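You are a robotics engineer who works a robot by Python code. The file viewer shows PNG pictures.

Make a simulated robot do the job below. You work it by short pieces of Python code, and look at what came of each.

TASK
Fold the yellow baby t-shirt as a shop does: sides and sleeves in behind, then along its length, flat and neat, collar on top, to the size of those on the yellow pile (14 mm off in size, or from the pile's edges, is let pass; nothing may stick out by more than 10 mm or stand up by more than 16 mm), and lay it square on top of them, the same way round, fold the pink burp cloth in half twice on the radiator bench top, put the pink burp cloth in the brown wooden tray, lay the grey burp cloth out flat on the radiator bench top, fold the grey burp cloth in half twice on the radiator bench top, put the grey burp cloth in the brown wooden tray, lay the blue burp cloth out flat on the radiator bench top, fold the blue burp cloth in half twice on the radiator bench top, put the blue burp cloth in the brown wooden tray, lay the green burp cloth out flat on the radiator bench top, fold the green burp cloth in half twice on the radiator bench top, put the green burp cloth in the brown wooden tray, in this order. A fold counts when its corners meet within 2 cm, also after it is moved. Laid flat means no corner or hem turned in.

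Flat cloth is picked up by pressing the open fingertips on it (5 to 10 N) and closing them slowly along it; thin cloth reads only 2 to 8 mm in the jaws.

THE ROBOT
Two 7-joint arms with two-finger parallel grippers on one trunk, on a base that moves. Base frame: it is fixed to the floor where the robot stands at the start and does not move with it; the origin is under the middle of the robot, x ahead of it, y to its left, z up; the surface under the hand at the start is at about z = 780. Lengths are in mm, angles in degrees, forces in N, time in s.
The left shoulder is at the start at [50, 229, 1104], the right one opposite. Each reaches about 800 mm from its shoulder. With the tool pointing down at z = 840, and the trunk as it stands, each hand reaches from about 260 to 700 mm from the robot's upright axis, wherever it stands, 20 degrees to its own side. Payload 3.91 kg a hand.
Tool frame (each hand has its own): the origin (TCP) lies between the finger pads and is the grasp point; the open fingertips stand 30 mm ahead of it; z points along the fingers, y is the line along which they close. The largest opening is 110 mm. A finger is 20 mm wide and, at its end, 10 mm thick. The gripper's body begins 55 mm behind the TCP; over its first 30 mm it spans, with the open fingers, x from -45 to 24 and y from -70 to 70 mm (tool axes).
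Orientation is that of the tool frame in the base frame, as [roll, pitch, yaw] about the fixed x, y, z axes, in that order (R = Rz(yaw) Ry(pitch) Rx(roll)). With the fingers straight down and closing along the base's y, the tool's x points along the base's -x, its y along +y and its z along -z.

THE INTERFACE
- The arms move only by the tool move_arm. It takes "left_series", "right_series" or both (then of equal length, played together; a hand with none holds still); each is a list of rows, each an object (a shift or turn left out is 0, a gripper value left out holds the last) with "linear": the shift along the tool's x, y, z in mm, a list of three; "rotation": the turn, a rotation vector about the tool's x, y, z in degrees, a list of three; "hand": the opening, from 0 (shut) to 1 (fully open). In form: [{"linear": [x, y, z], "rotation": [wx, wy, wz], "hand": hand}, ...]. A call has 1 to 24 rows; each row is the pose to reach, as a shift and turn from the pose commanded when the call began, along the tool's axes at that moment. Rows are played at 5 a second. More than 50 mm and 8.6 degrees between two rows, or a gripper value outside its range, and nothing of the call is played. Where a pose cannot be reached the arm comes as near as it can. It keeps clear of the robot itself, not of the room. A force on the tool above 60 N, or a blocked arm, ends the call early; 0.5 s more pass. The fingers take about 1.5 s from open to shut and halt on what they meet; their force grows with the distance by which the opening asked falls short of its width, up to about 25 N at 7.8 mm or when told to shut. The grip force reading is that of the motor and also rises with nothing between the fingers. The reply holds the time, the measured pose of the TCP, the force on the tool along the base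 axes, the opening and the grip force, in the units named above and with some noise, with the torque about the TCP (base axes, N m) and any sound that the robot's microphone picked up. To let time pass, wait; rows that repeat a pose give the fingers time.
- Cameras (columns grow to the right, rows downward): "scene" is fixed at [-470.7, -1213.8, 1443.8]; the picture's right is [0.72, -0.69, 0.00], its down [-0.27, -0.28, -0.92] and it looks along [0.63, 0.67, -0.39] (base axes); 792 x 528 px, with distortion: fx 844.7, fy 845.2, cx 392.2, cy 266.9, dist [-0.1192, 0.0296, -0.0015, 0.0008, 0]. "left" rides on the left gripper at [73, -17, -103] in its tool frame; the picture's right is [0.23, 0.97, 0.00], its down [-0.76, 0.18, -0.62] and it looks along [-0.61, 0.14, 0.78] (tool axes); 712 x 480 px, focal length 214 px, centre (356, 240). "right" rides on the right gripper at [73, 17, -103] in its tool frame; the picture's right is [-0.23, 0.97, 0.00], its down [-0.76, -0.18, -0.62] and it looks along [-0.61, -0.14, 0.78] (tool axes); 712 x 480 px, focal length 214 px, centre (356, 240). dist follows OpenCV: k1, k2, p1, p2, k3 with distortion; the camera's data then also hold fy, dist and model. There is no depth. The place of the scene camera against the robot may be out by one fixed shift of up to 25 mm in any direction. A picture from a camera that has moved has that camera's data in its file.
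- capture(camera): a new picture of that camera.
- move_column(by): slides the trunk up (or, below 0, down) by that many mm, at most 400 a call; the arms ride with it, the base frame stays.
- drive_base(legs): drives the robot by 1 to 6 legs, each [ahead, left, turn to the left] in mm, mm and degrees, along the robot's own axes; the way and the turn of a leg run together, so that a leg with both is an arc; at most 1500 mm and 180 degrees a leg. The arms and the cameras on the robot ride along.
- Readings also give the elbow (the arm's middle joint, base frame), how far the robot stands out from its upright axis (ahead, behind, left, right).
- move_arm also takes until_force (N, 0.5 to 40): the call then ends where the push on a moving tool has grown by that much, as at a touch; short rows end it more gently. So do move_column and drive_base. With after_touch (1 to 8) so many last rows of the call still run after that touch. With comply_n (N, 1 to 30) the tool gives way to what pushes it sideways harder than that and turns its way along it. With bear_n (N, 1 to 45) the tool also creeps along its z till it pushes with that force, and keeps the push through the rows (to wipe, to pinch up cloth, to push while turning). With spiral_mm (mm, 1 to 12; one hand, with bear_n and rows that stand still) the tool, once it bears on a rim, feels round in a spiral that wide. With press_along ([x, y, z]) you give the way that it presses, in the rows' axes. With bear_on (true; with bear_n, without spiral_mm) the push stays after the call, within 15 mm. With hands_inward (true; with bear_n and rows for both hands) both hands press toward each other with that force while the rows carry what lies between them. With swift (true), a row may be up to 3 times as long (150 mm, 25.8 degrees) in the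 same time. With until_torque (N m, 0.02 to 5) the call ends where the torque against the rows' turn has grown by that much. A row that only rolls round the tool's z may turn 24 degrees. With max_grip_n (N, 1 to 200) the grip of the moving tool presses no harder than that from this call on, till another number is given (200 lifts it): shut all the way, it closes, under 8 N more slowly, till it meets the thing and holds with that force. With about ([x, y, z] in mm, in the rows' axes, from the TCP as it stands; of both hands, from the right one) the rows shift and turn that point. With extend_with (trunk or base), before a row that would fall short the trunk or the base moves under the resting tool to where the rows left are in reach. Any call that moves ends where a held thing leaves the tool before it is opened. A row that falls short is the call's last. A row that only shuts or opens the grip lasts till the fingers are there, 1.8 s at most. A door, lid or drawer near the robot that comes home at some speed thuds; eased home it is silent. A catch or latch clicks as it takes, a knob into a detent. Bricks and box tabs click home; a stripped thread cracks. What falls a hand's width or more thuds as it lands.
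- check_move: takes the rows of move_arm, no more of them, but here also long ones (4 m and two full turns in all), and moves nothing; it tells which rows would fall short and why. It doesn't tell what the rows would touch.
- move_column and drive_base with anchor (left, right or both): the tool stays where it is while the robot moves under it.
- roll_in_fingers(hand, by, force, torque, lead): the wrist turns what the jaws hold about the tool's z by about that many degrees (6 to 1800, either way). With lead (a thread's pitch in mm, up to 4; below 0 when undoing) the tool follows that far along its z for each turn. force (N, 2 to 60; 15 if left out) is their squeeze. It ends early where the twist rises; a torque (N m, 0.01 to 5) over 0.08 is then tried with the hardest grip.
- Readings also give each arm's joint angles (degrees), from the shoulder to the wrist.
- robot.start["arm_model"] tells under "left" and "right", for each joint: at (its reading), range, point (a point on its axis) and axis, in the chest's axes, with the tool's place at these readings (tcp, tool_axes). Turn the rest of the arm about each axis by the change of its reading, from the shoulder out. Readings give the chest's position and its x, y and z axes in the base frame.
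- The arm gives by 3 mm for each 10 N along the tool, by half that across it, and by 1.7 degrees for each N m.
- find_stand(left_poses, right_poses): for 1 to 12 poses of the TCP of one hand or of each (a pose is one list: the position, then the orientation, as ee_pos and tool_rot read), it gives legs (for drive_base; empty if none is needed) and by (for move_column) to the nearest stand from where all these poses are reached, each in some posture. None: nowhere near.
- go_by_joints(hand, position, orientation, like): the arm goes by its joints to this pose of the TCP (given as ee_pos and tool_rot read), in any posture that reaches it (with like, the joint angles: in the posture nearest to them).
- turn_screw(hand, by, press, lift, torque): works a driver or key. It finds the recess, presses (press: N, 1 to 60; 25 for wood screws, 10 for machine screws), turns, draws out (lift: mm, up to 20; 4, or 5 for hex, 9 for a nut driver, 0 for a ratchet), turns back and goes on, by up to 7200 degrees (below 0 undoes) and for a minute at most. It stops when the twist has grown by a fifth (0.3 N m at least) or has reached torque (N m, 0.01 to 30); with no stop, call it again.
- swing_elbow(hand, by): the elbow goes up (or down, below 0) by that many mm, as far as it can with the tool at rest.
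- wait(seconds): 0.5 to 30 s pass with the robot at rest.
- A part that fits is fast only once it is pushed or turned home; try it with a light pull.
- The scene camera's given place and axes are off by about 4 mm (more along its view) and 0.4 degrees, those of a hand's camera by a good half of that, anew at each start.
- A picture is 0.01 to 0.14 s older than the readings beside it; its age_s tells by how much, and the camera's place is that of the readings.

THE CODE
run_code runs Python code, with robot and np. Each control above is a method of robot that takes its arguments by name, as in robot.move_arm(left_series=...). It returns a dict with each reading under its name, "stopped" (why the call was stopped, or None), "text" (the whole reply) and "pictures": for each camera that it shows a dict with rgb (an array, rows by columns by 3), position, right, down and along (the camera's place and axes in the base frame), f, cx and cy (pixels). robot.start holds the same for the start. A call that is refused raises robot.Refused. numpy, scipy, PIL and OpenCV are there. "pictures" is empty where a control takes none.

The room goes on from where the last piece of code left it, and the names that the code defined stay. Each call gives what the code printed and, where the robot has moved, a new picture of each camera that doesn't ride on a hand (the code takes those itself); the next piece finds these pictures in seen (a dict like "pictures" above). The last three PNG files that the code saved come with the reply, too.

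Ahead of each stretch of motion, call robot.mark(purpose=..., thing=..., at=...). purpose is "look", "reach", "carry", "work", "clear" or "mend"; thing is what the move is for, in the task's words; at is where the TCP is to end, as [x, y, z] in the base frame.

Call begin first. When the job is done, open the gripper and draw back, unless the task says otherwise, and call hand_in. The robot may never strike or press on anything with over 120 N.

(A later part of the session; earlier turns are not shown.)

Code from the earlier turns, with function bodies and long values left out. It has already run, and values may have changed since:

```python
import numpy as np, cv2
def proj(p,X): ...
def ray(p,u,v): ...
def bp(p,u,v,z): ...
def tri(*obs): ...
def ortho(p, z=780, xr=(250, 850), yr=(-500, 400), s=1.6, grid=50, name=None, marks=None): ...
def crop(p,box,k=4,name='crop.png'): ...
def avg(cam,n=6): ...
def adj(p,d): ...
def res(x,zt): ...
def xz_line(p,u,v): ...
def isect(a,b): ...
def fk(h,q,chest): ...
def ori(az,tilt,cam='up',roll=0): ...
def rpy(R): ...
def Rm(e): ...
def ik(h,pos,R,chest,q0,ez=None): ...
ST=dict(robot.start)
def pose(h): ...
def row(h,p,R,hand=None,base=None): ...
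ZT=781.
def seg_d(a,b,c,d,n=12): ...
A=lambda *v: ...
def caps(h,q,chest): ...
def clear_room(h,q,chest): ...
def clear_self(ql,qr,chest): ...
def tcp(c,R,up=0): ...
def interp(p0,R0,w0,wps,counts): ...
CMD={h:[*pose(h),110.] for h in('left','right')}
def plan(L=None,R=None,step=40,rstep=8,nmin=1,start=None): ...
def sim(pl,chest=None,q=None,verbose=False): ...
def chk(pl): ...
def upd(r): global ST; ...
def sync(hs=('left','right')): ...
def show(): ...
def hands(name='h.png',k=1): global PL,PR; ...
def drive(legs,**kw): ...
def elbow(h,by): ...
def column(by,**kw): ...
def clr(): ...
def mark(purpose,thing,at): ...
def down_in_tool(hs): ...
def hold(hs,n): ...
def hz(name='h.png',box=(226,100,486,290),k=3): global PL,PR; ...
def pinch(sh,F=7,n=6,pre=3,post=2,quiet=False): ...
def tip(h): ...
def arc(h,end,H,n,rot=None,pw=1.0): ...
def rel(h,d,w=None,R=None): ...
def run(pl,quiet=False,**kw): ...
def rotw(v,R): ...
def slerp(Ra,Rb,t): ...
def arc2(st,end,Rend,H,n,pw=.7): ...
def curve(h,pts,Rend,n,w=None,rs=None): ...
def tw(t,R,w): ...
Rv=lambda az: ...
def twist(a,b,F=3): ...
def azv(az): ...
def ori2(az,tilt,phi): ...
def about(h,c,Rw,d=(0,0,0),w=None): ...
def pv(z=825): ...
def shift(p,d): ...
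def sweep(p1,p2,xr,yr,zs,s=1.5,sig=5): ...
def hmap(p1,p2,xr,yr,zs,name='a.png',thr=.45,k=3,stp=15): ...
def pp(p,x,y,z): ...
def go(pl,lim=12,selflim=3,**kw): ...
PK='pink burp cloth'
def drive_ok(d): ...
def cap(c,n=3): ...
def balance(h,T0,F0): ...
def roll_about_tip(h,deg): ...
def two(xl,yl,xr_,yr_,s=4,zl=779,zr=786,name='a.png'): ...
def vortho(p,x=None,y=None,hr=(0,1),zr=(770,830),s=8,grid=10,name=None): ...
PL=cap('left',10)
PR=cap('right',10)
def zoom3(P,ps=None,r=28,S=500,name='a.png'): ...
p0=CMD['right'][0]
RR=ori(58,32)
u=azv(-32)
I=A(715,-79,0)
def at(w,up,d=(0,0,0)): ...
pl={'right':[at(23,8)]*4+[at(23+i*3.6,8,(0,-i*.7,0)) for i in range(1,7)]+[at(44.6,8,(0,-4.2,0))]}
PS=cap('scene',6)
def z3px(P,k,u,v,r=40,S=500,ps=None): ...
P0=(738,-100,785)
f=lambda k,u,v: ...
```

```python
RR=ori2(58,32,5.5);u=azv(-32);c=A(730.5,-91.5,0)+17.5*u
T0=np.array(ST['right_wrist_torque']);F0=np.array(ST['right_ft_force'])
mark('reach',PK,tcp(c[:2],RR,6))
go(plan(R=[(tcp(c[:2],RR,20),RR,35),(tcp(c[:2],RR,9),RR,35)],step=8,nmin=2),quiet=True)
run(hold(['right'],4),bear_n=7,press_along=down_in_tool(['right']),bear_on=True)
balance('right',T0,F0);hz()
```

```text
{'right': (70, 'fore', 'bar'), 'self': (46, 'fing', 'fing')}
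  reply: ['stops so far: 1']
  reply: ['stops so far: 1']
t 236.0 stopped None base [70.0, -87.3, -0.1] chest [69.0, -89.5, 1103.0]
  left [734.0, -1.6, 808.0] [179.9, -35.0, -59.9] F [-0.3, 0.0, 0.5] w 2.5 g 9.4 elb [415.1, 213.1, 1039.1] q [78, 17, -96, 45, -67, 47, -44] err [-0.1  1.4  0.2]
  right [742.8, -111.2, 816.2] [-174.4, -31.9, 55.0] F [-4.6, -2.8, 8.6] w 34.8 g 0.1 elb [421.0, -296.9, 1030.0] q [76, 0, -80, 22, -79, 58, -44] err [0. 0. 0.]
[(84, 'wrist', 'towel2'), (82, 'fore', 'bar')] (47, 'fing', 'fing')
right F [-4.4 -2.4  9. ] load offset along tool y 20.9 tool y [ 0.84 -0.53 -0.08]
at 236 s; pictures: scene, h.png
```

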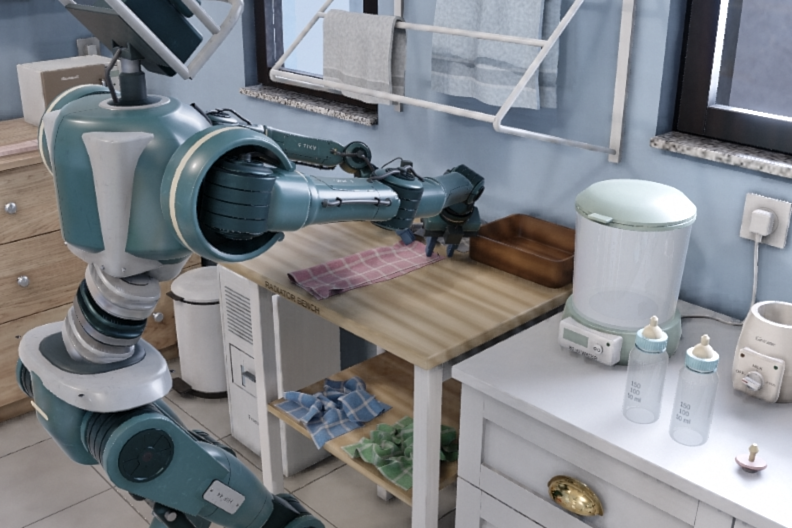

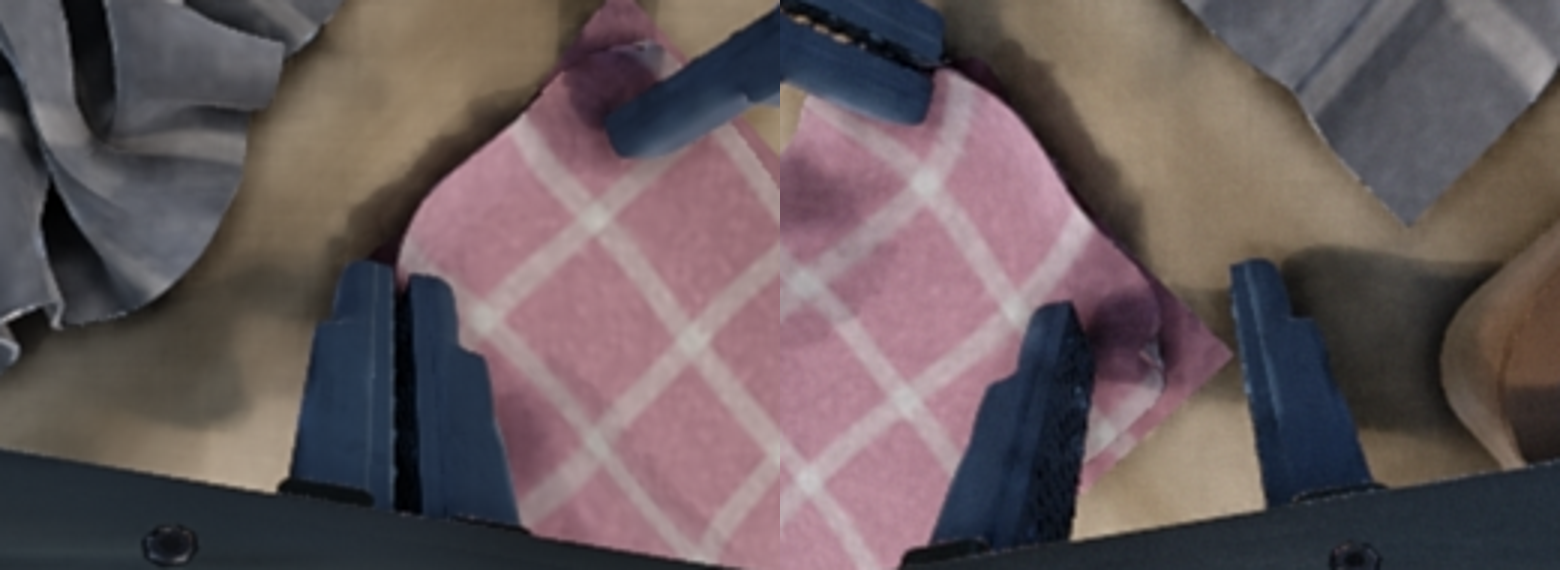

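```python
mark('mend',PK,CMD['left'][0]+A(12,7,6))
p0=CMD['left'][0];RL=ori2(-60,35,-5.5)
go(plan(L=[(p0+17*azv(30)+A(0,0,1),CMD['left'][1],35),(tcp((749,-2),RL,15),RL,36)],nmin=4))
hands();two((680,790),(-150,20),(680,790),(-150,20),s=4.4);PS=cap('scene',6);zoom3((740,-55,785),r=75,name='s.png')
```

```text
{'left': (60, 'wrist', 'towel2'), 'self': (47, 'fing', 'fing')}
  reply: ['stops so far: 1']
t 238.8 stopped None base [70.0, -87.3, -0.1] chest [69.2, -89.4, 1102.9]
  left [746.2, 9.9, 824.3] [173.9, -34.6, -56.5] F [-0.4, -0.1, 0.0] w 35.0 g 0.0 elb [421.0, 189.0, 1040.8] q [78, 13, -92, 32, -62, 57, -51] err [ 0.1  1.3 -0.7]
  right [742.9, -111.2, 816.2] [-174.3, -31.8, 54.9] F [-4.7, -2.4, 6.7] w 34.8 g 0.0 elb [422.0, -297.2, 1030.1] q [76, 0, -80, 22, -79, 59, -44] err [0.1 0.  0. ]
[(61, 'wrist', 'towel2'), (82, 'fore', 'bar')] (56, 'fing', 'fing')
cams [770.  25. 949.] [ 773. -121.  940.] tips [752.7  -7.5 800.6] [749.5 -96.6 790.9]
at 239 s; pictures: scene, h.png, a.png, s.png
```

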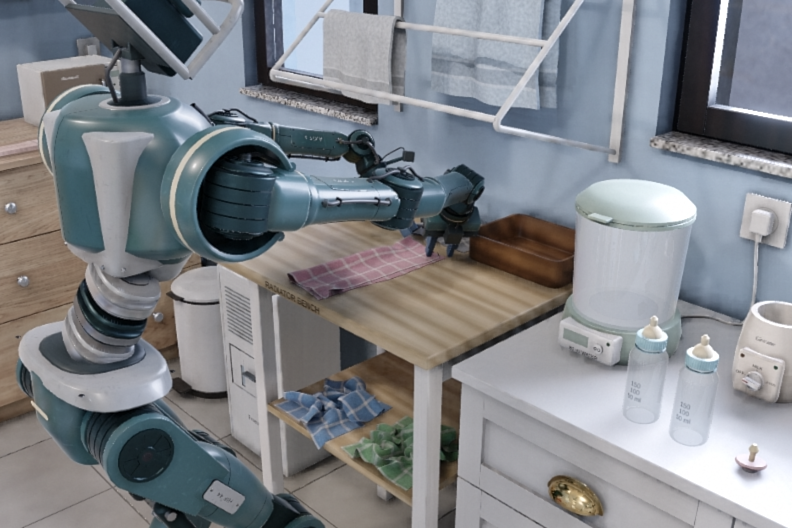

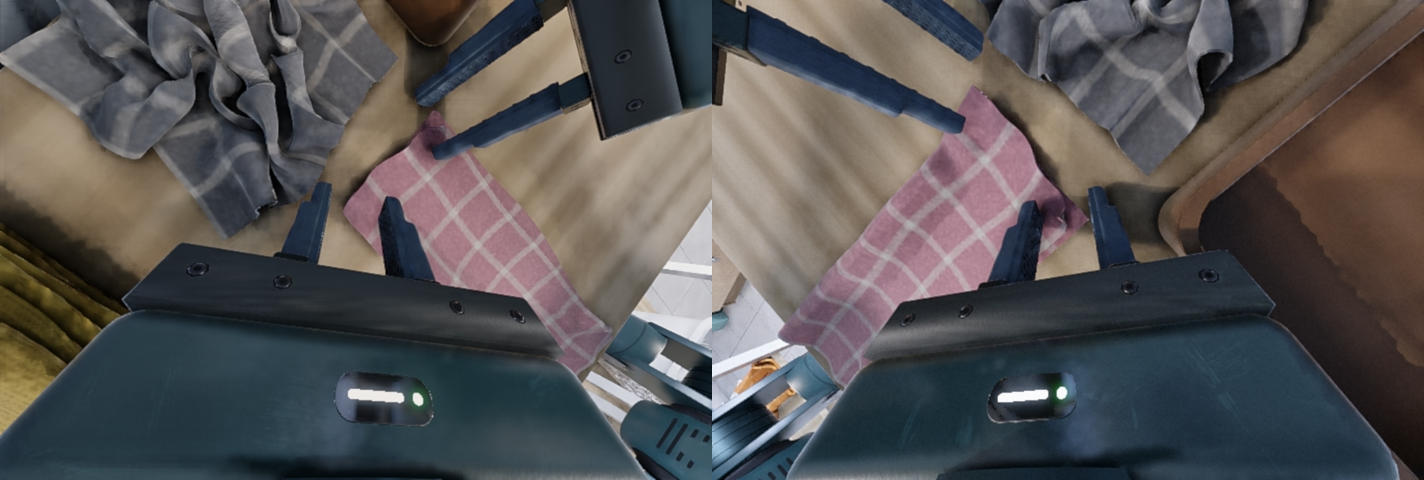

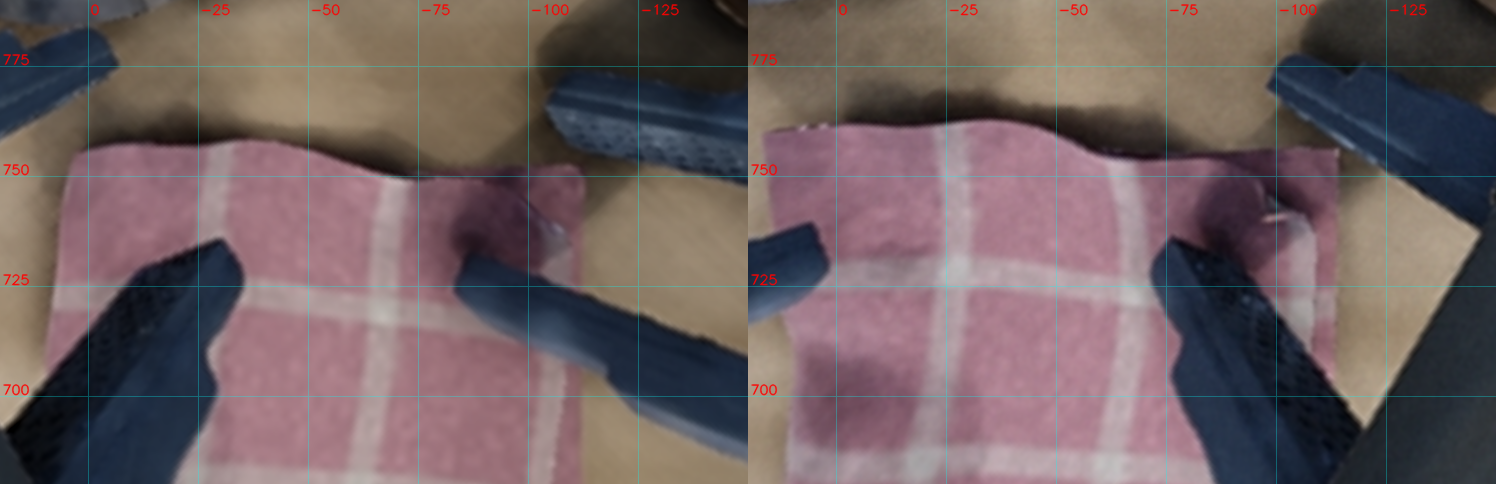

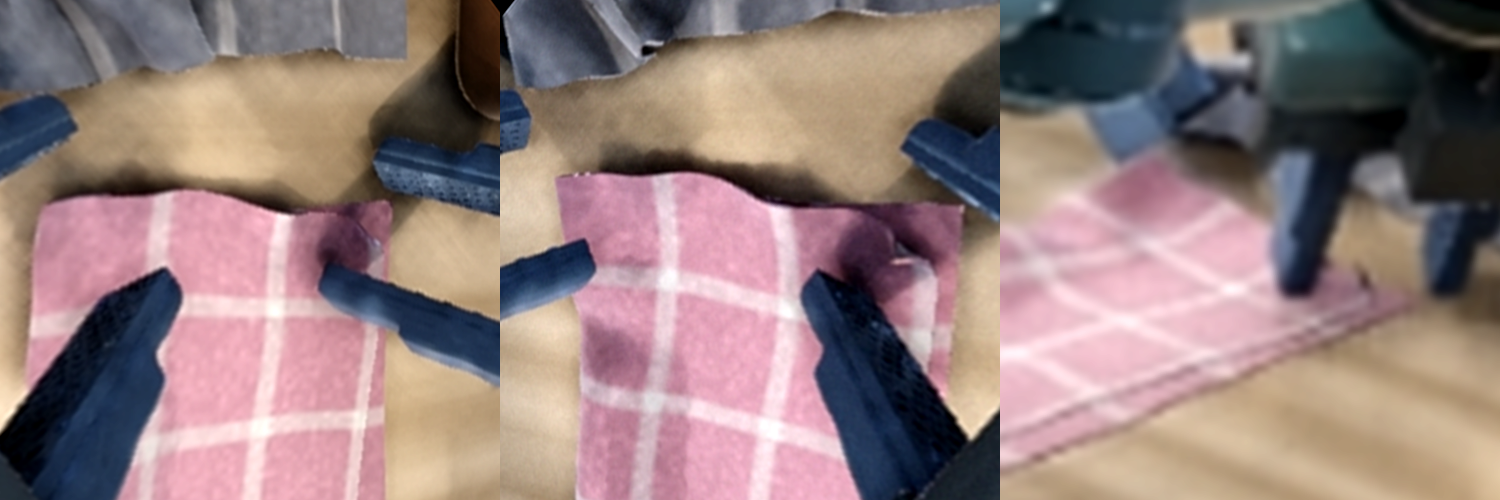

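```python
u=azv(-32);RR=ori2(58,32,5.5);p0=CMD['right'][0].copy()
mark('mend',PK,p0+11.5*u)
run(plan(R=[(p0+A(0,0,1.5),RR,35),(p0+11.5*u+A(0,0,.5),RR,12),(p0+11.5*u+A(0,0,.5),RR,12)],nmin=3,step=3))
hz('a.png')
run(plan(R=[(p0+11.5*u+A(0,0,8),RR,14),(p0+A(0,0,8),RR,35)],nmin=3),quiet=True)
hz();PS=cap('scene',6);zoom3((742,-100,785),r=35,name='s.png')
```

```text
reply: ['right hand out of reach, approached as far as the arm can: row 6 (row 6: joint 4 at its end (1 is at the shoulder); short by 5.0 mm and 0.0 degrees)', 'stops so far: 1']
t 240.2 stopped None base [70.1, -87.2, -0.1] chest [69.7, -89.1, 1101.9]
  left [746.8, 10.1, 823.5] [173.8, -34.6, -56.4] F [-0.1, -0.1, 0.0] w 35.0 g 0.1 elb [421.1, 188.1, 1040.2] q [78, 12, -92, 31, -62, 57, -51] err [ 0.7  1.5 -1.5]
  right [747.0, -114.0, 815.6] [-173.0, -32.0, 54.2] F [1.3, -0.8, 4.5] w 16.5 g 0.6 elb [417.1, -248.9, 1041.0] q [78, -9, -77, 2, -76, 62, -55] err [0. 0. 0.]
[(61, 'wrist', 'towel2'), (76, 'fore', 'bar')] (60, 'fing', 'fing')
  reply: ['right hand out of reach, approached as far as the arm can: row 3 (row 3: the arm is stretched; short by 5.0 mm and 0.0 degrees)', 'stops so far: 1']
at 241 s; pictures: scene, a.png, h.png, s.png
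```

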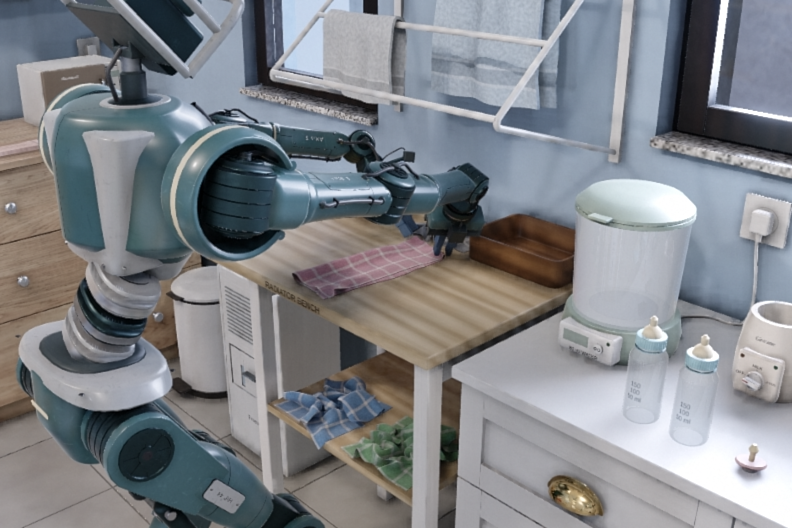

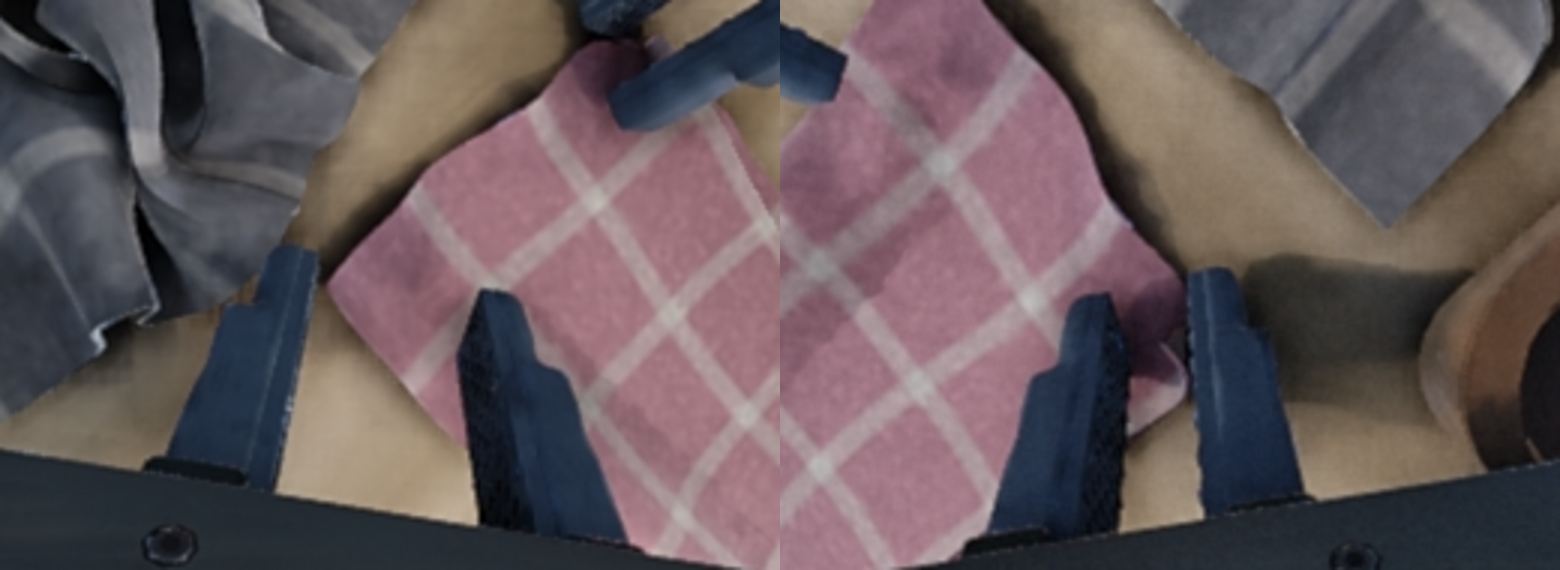

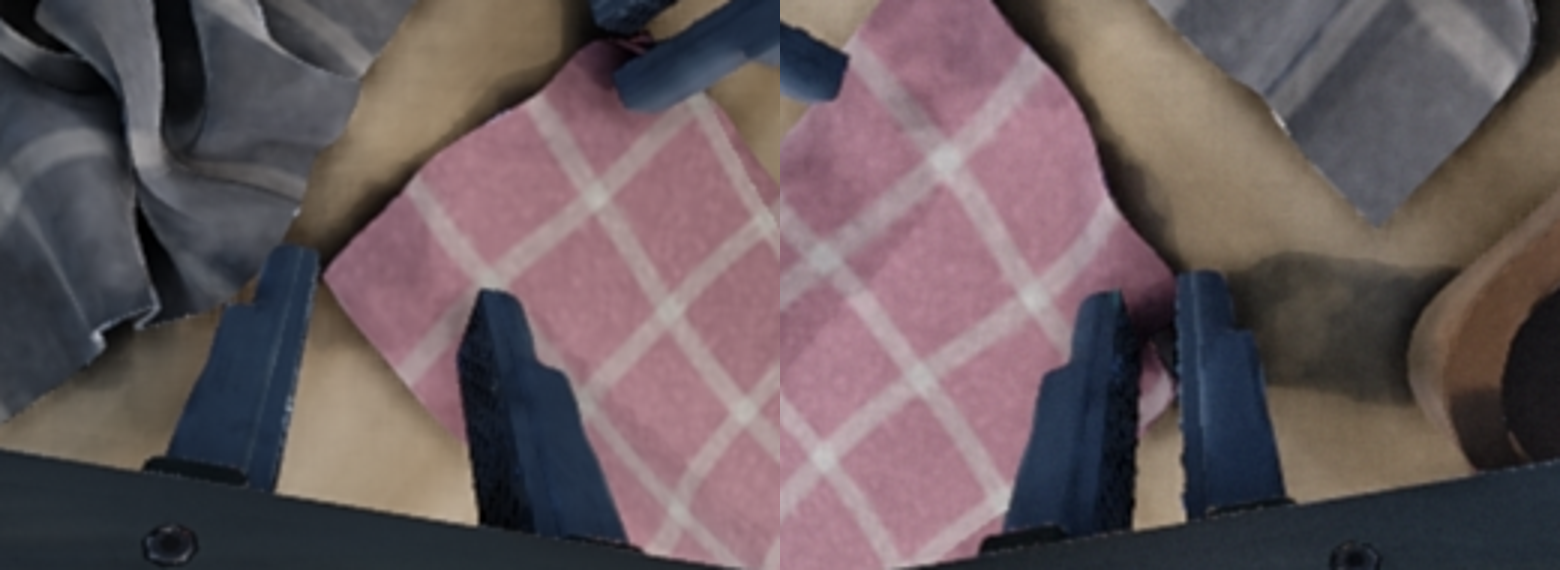

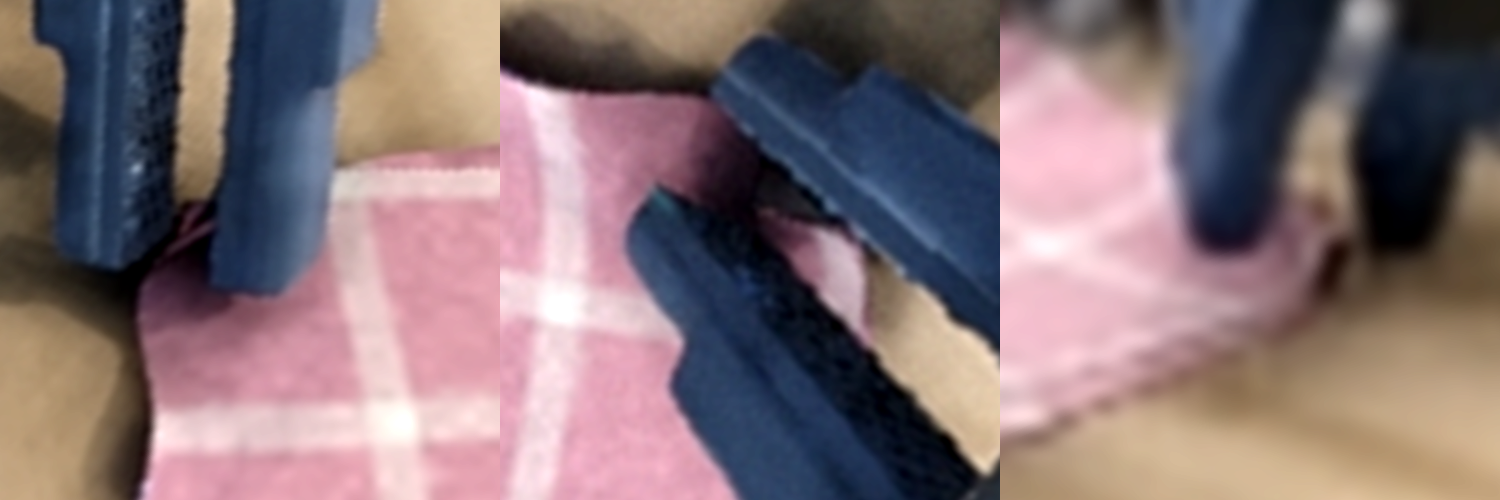

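```python
show();hands();two((700,800),(-140,30),(700,800),(-140,30),s=4.5)
P0=(742,-100,785)
```

```text
t 241.5 stopped None base [70.0, -87.3, -0.1] chest [70.2, -89.4, 1104.5]
  left [747.1, 10.0, 823.2] [173.8, -34.6, -56.4] F [-0.2, 0.1, 0.1] w 35.0 g 0.2 elb [421.0, 186.1, 1042.1] q [78, 12, -92, 31, -62, 57, -52] err [ 1.   1.4 -1.8]
  right [747.6, -115.7, 818.3] [-173.6, -31.7, 54.7] F [-0.1, -0.5, -0.4] w 11.5 g 0.1 elb [419.9, -277.0, 1036.0] q [76, -4, -72, 13, -84, 61, -49] err [0. 0. 0.]
cams [771.  25. 948.] [ 779. -126.  942.] tips [752.7  -7.5 800.6] [ 753.9 -101.   792.9]
at 241 s; pictures: h.png, a.png
```

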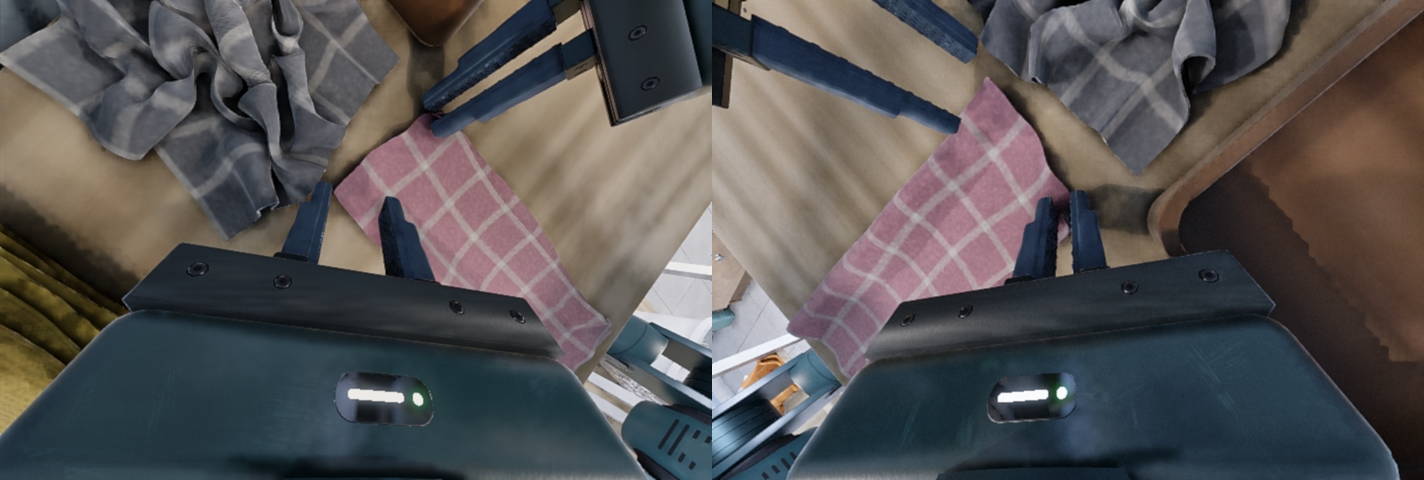

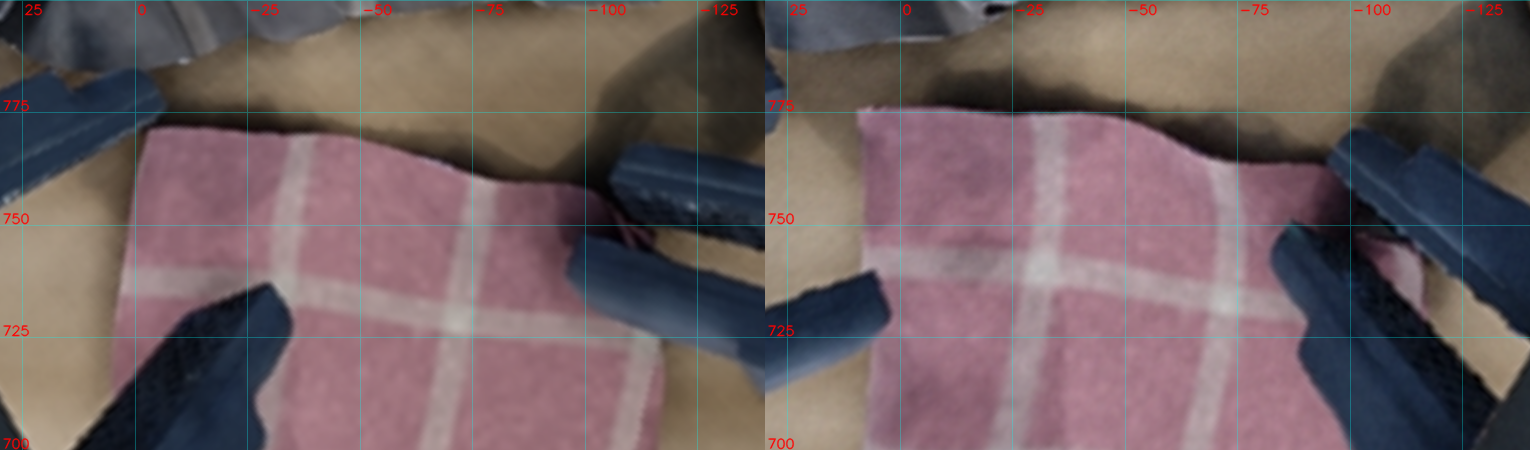

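```python
u=azv(-32);RL=ori2(-50,35,-5.5)
mark('reach',PK,tcp((759.6,-9.6),RL,0))
p0=CMD['right'][0].copy();RR=CMD['right'][1]
pl=plan(L=[(tcp((759.6,-9.6),RL,13),RL,32),(tcp((759.6,-9.6),RL,2),RL,32)],R=[(p0+A(0,0,-1.5)-1.5*u,RR,6),(p0+A(0,0,-1.5)-3*u,RR,0)],nmin=4)
go(pl,quiet=True)
pinch({'left':-14*azv(40)},F=6,pre=3)
hz()
```

```text
{'left': (61, 'wrist', 'towel2'), 'right': (78, 'fore', 'bar'), 'self': (52, 'fing', 'fing')}
  reply: ['stops so far: 1']
  reply: ['stops so far: 1']
t 251.2 stopped None base [70.0, -87.3, -0.1] chest [69.7, -89.5, 1104.5]
  left [745.4, -7.3, 804.6] [173.6, -35.1, -46.2] F [1.0, -0.1, 5.8] w 2.5 g 11.5 elb [417.9, 197.9, 1036.9] q [78, 14, -96, 40, -66, 46, -34] err [0. 0. 0.]
  right [744.8, -113.9, 817.0] [-173.7, -31.8, 54.7] F [-0.2, -0.6, 0.1] w 2.2 g 23.5 elb [419.9, -288.9, 1030.2] q [75, -2, -72, 18, -85, 61, -46] err [-0.3  0.2  0.2]
[(86, 'wrist', 'towel2'), (81, 'fore', 'bar')] (45, 'fing', 'fing')
left contact z 775.6
at 251 s; pictures: scene, h.png
```

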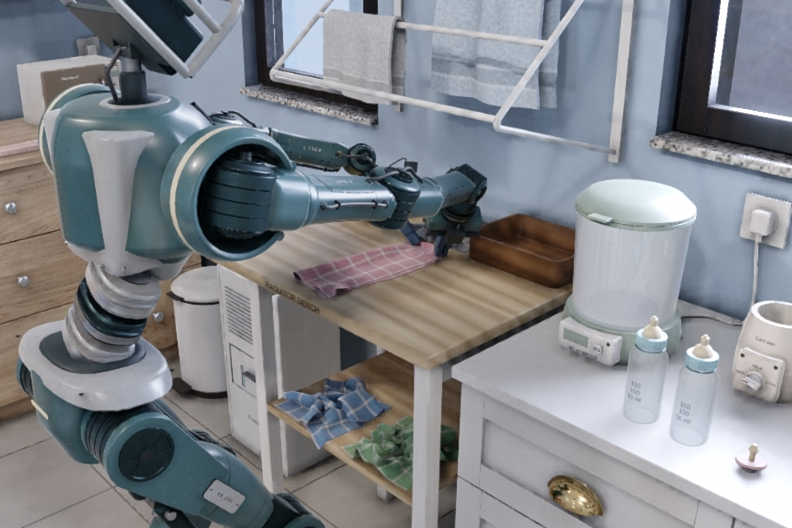

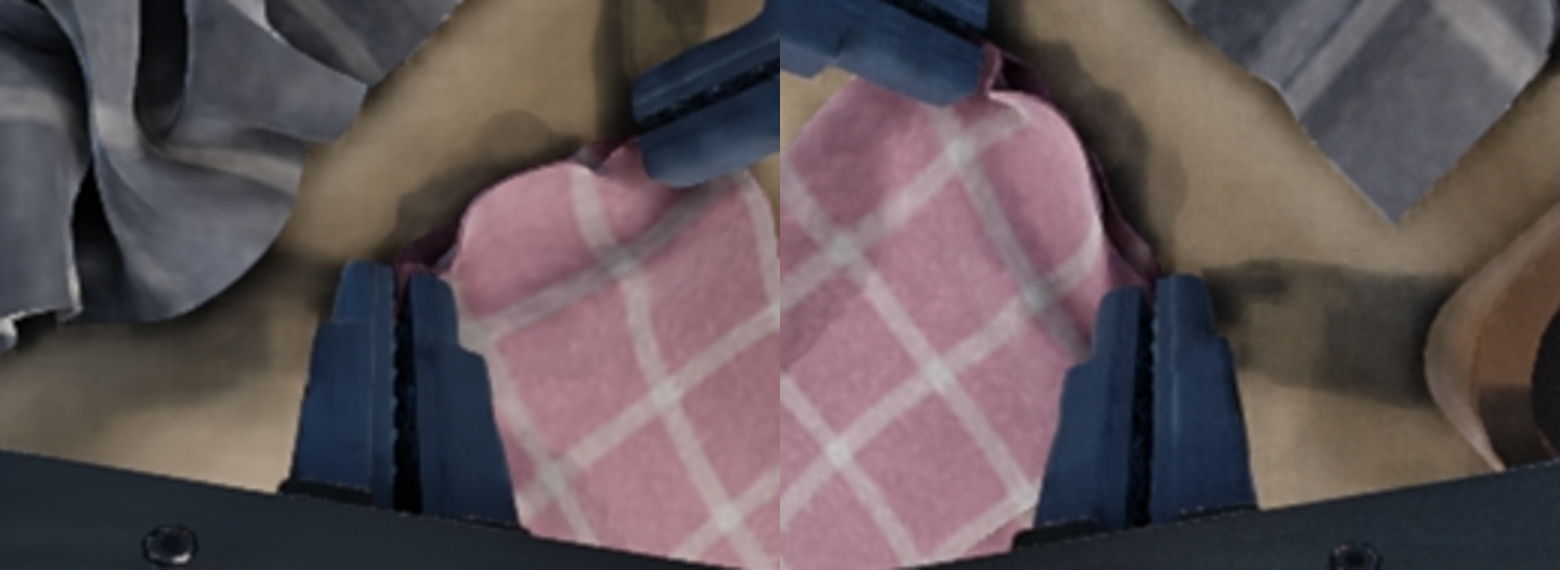

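```python
tl,tr=tip('left'),tip('right');print(tl,tr)
mark('work',PK,[490,-45,870])
RLe=rotw((0,-18,0),ori(-80,36));RRe=rotw((0,-18,0),ori(80,36))
path=[(738,42),(690,92),(610,116),(540,98),(498,62)]
fy=[.1,.3,.6,.85,1]
Lp=[A(x,tl[1]+5*min(1,3*f)+f*18,781+z) for (x,z),f in zip(path,fy)]
Rp=[A(x+3,tr[1]-3*min(1,3*f)+f*18,788+z) for (x,z),f in zip(path,fy)]
pl={'left':curve('left',Lp,RLe,16),'right':curve('right',Rp,RRe,16)}
go(pl);hands();two((400,560),(-140,60),(400,560),(-140,60),s=3.8);PS=cap('scene');crop(PS,(270,200,420,320),8,'s.png')
```

```text
[754.85155513 -21.98745909 780.20847173] [751.37929941 -99.3923122  791.43473643]
sim 16 rows {'left': (19, 'wrist', 'bar', 7), 'lefterr': 0, 'right': (5, 'wrist', 'bar', 7), 'righterr': 0, 'self': (45, 'fing', 'fing', 0)}
check: every row is in reach

Traceback (most recent call last):
  File "code97", line 9, in <module>
    go(pl);hands();two((400,560),(-140,60),(400,560),(-140,60),s=3.8);PS=cap('scene');crop(PS,(270,200,420,320),8,'s.png')
    ~~^^^^
  File "code57", line 8, in go
    if bad: print(t);raise RuntimeError('not run: %s'%bad)
                     ^^^^^^^^^^^^^^^^^^^^^^^^^^^^^^^^^^^^^
RuntimeError: not run: ['right']
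at 251 s; pictures: scene
```

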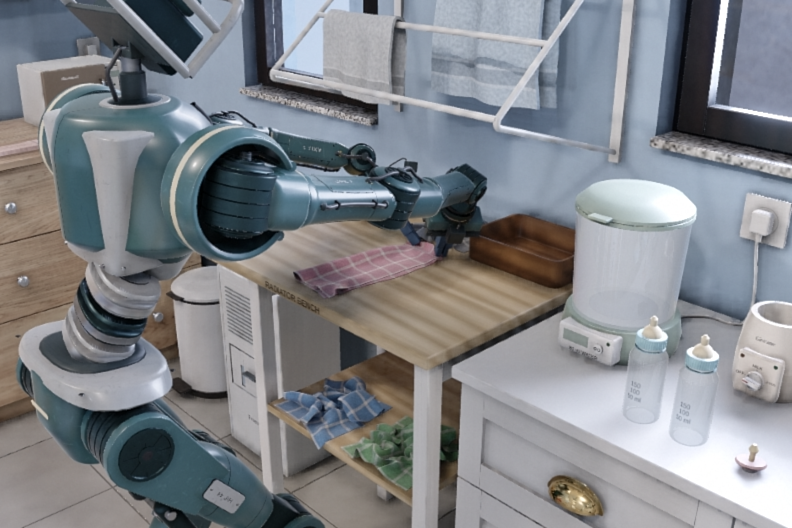

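```python
RLe=rotw((0,-18,0),ori(-80,46));RRe=rotw((0,-18,0),ori(80,46))
path=[(738,36),(690,76),(610,98),(540,90),(498,62)]
Lp=[A(x,tl[1]+4*min(1,3*f)+f*18,781+z) for (x,z),f in zip(path,fy)]
Rp=[A(x+3,tr[1]-3*min(1,3*f)+f*18,788+z) for (x,z),f in zip(path,fy)]
rs=lambda t:min(1,t*1.35)
pl={'left':curve('left',Lp,RLe,16,rs=rs),'right':curve('right',Rp,RRe,16,rs=rs)}
go(pl,lim=25);hands();two((400,560),(-140,60),(400,560),(-140,60),s=3.8);PS=cap('scene');crop(PS,(270,200,420,320),8,'s.png')
```

```text
{'left': (54, 'fore', 'bar'), 'right': (44, 'wrist', 'bar'), 'self': (45, 'fing', 'fing')}
  reply: ['stops so far: 1']
t 254.9 stopped None base [70.0, -87.2, -0.1] chest [70.2, -89.5, 1104.9]
  left [486.8, 21.3, 859.3] [-154.1, -46.0, -98.8] F [-0.3, -1.7, 0.0] w 2.5 g 11.4 elb [280.1, 404.0, 1068.1] q [79, 62, -103, 122, -106, 22, -25] err [0. 0. 0.]
  right [490.9, -105.8, 869.4] [154.4, -46.3, 98.4] F [-0.4, 0.9, -0.5] w 2.2 g 23.2 elb [322.1, -521.0, 984.0] q [58, 44, -77, 120, -124, 42, -10] err [-0.1 -0.2  0.7]
[(166, 'cam', 'bar'), (156, 'cam', 'bar')] (55, 'fing', 'fing')
cams [460.  49. 981.] [ 468. -132.  992.] tips [4.968e+02 1.000e-01 8.406e+02] [501.  -84.4 850. ]
at 255 s; pictures: scene, h.png, a.png, s.png
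```

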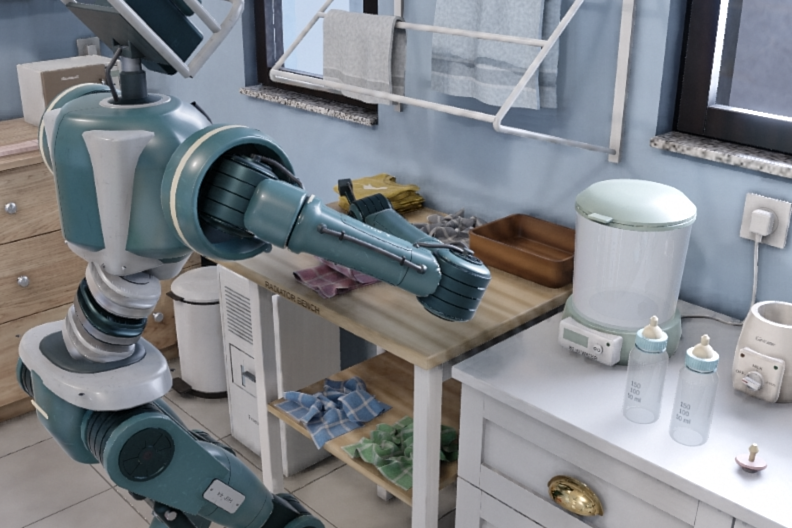

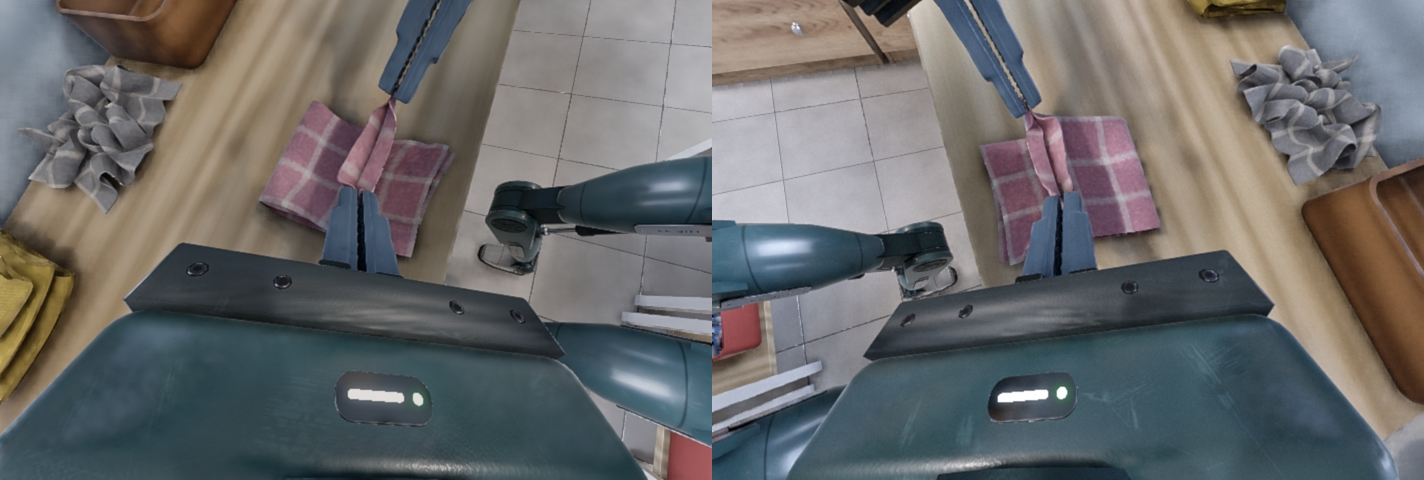

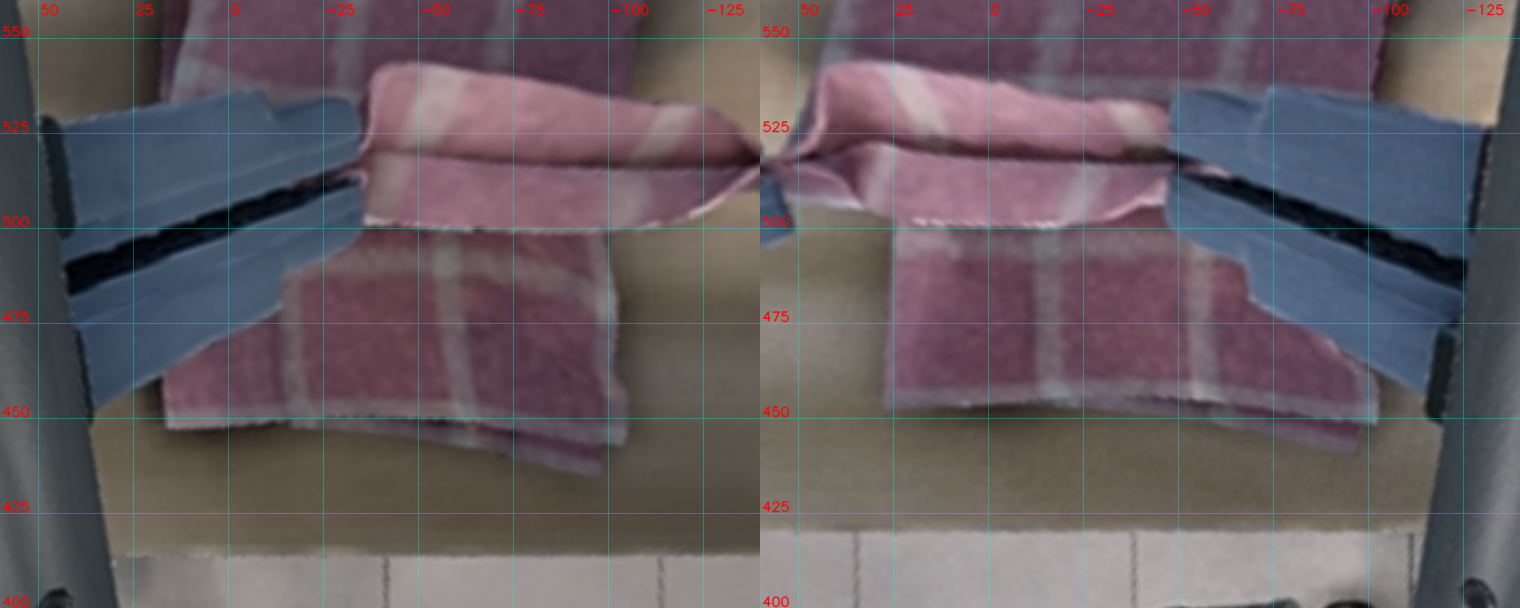

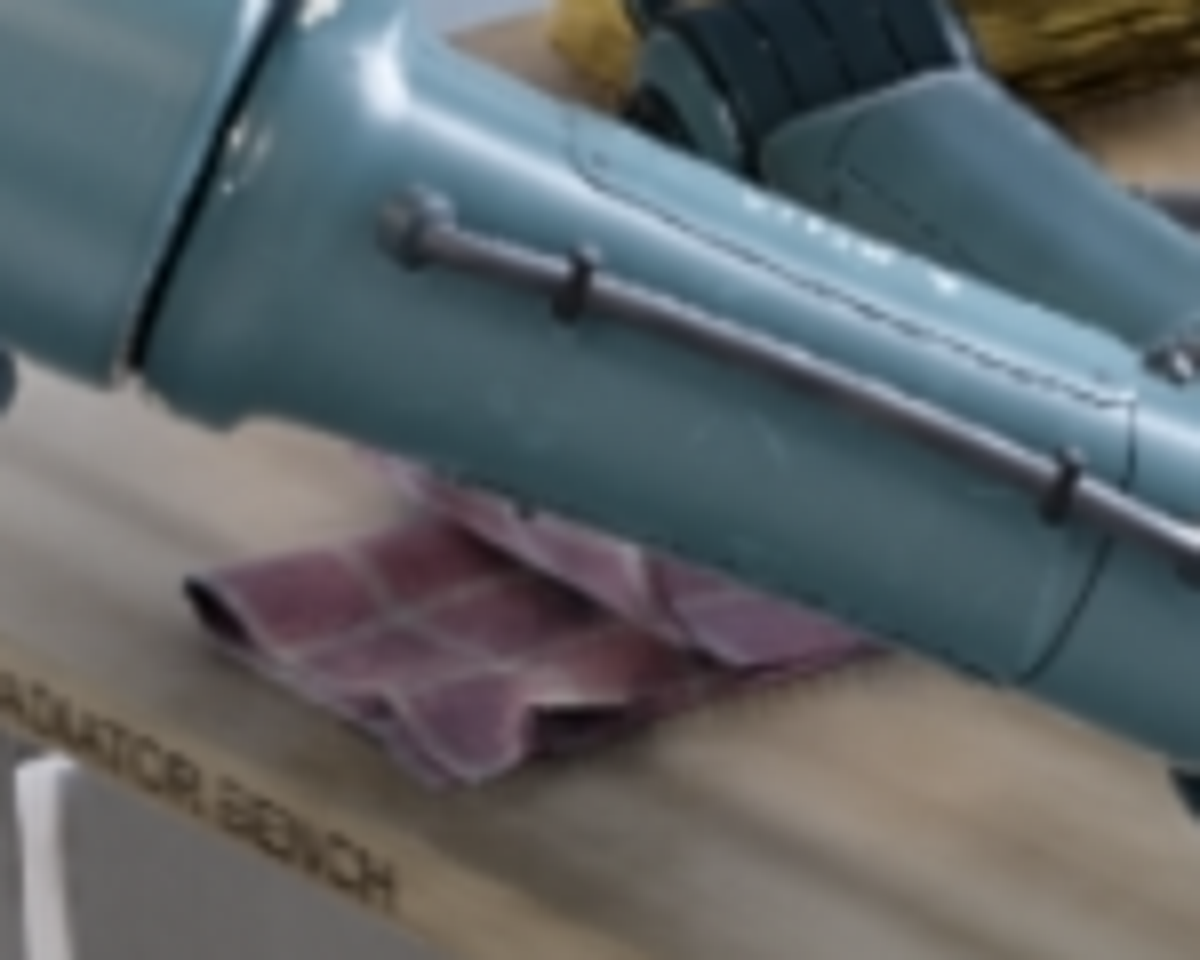

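```python
def lowz(p,R):
    return min((p+R@A(x,y,z))[2] for x in(-45,24) for y in(-70,70) for z in(-55,-85))
RLe=rotw((0,-22,0),ori(-80,40));RRe=rotw((0,-22,0),ori(80,40))
mark('work',PK,[452,-100,825])
pl={'left':curve('left',[(476,-5,820),(464,-8,798)],RLe,6),'right':curve('right',[(472,-88,827),(455,-91,804)],RRe,6)}
print([round(lowz(*pl[h][-1][:2])) for h in pl])
go(pl);hands();two((400,560),(-140,60),(400,560),(-140,60),s=3.8);PS=cap('scene');crop(PS,(270,220,400,320),9,'s.png')
```

```text
[800, 806]
{'left': (176, 'cam', 'bar'), 'right': (168, 'cam', 'bar'), 'self': (52, 'fing', 'fing')}
  reply: ['stops so far: 1']
t 256.5 stopped None base [70.0, -87.3, -0.1] chest [70.1, -89.5, 1104.7]
  left [452.6, 10.9, 819.3] [-151.0, -40.6, -98.9] F [-0.5, -2.7, 1.7] w 2.5 g 11.6 elb [272.1, 400.0, 1030.0] q [65, 61, -97, 128, -139, 30, -2] err [ 0.3 -0.1  1.2]
  right [443.9, -110.4, 825.1] [151.4, -40.6, 98.9] F [0.3, 2.1, -0.1] w 2.2 g 23.8 elb [298.9, -523.0, 954.9] q [49, 45, -80, 127, -145, 47, -1] err [ 0.6 -0.4  1. ]
[(223, 'cam', 'bar'), (224, 'cam', 'bar')] (52, 'fing', 'fing')
cams [419.  27. 941.] [ 414. -124.  948.] tips [464.  -8. 798.] [455. -91. 804.]
at 257 s; pictures: scene, h.png, a.png, s.png
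```

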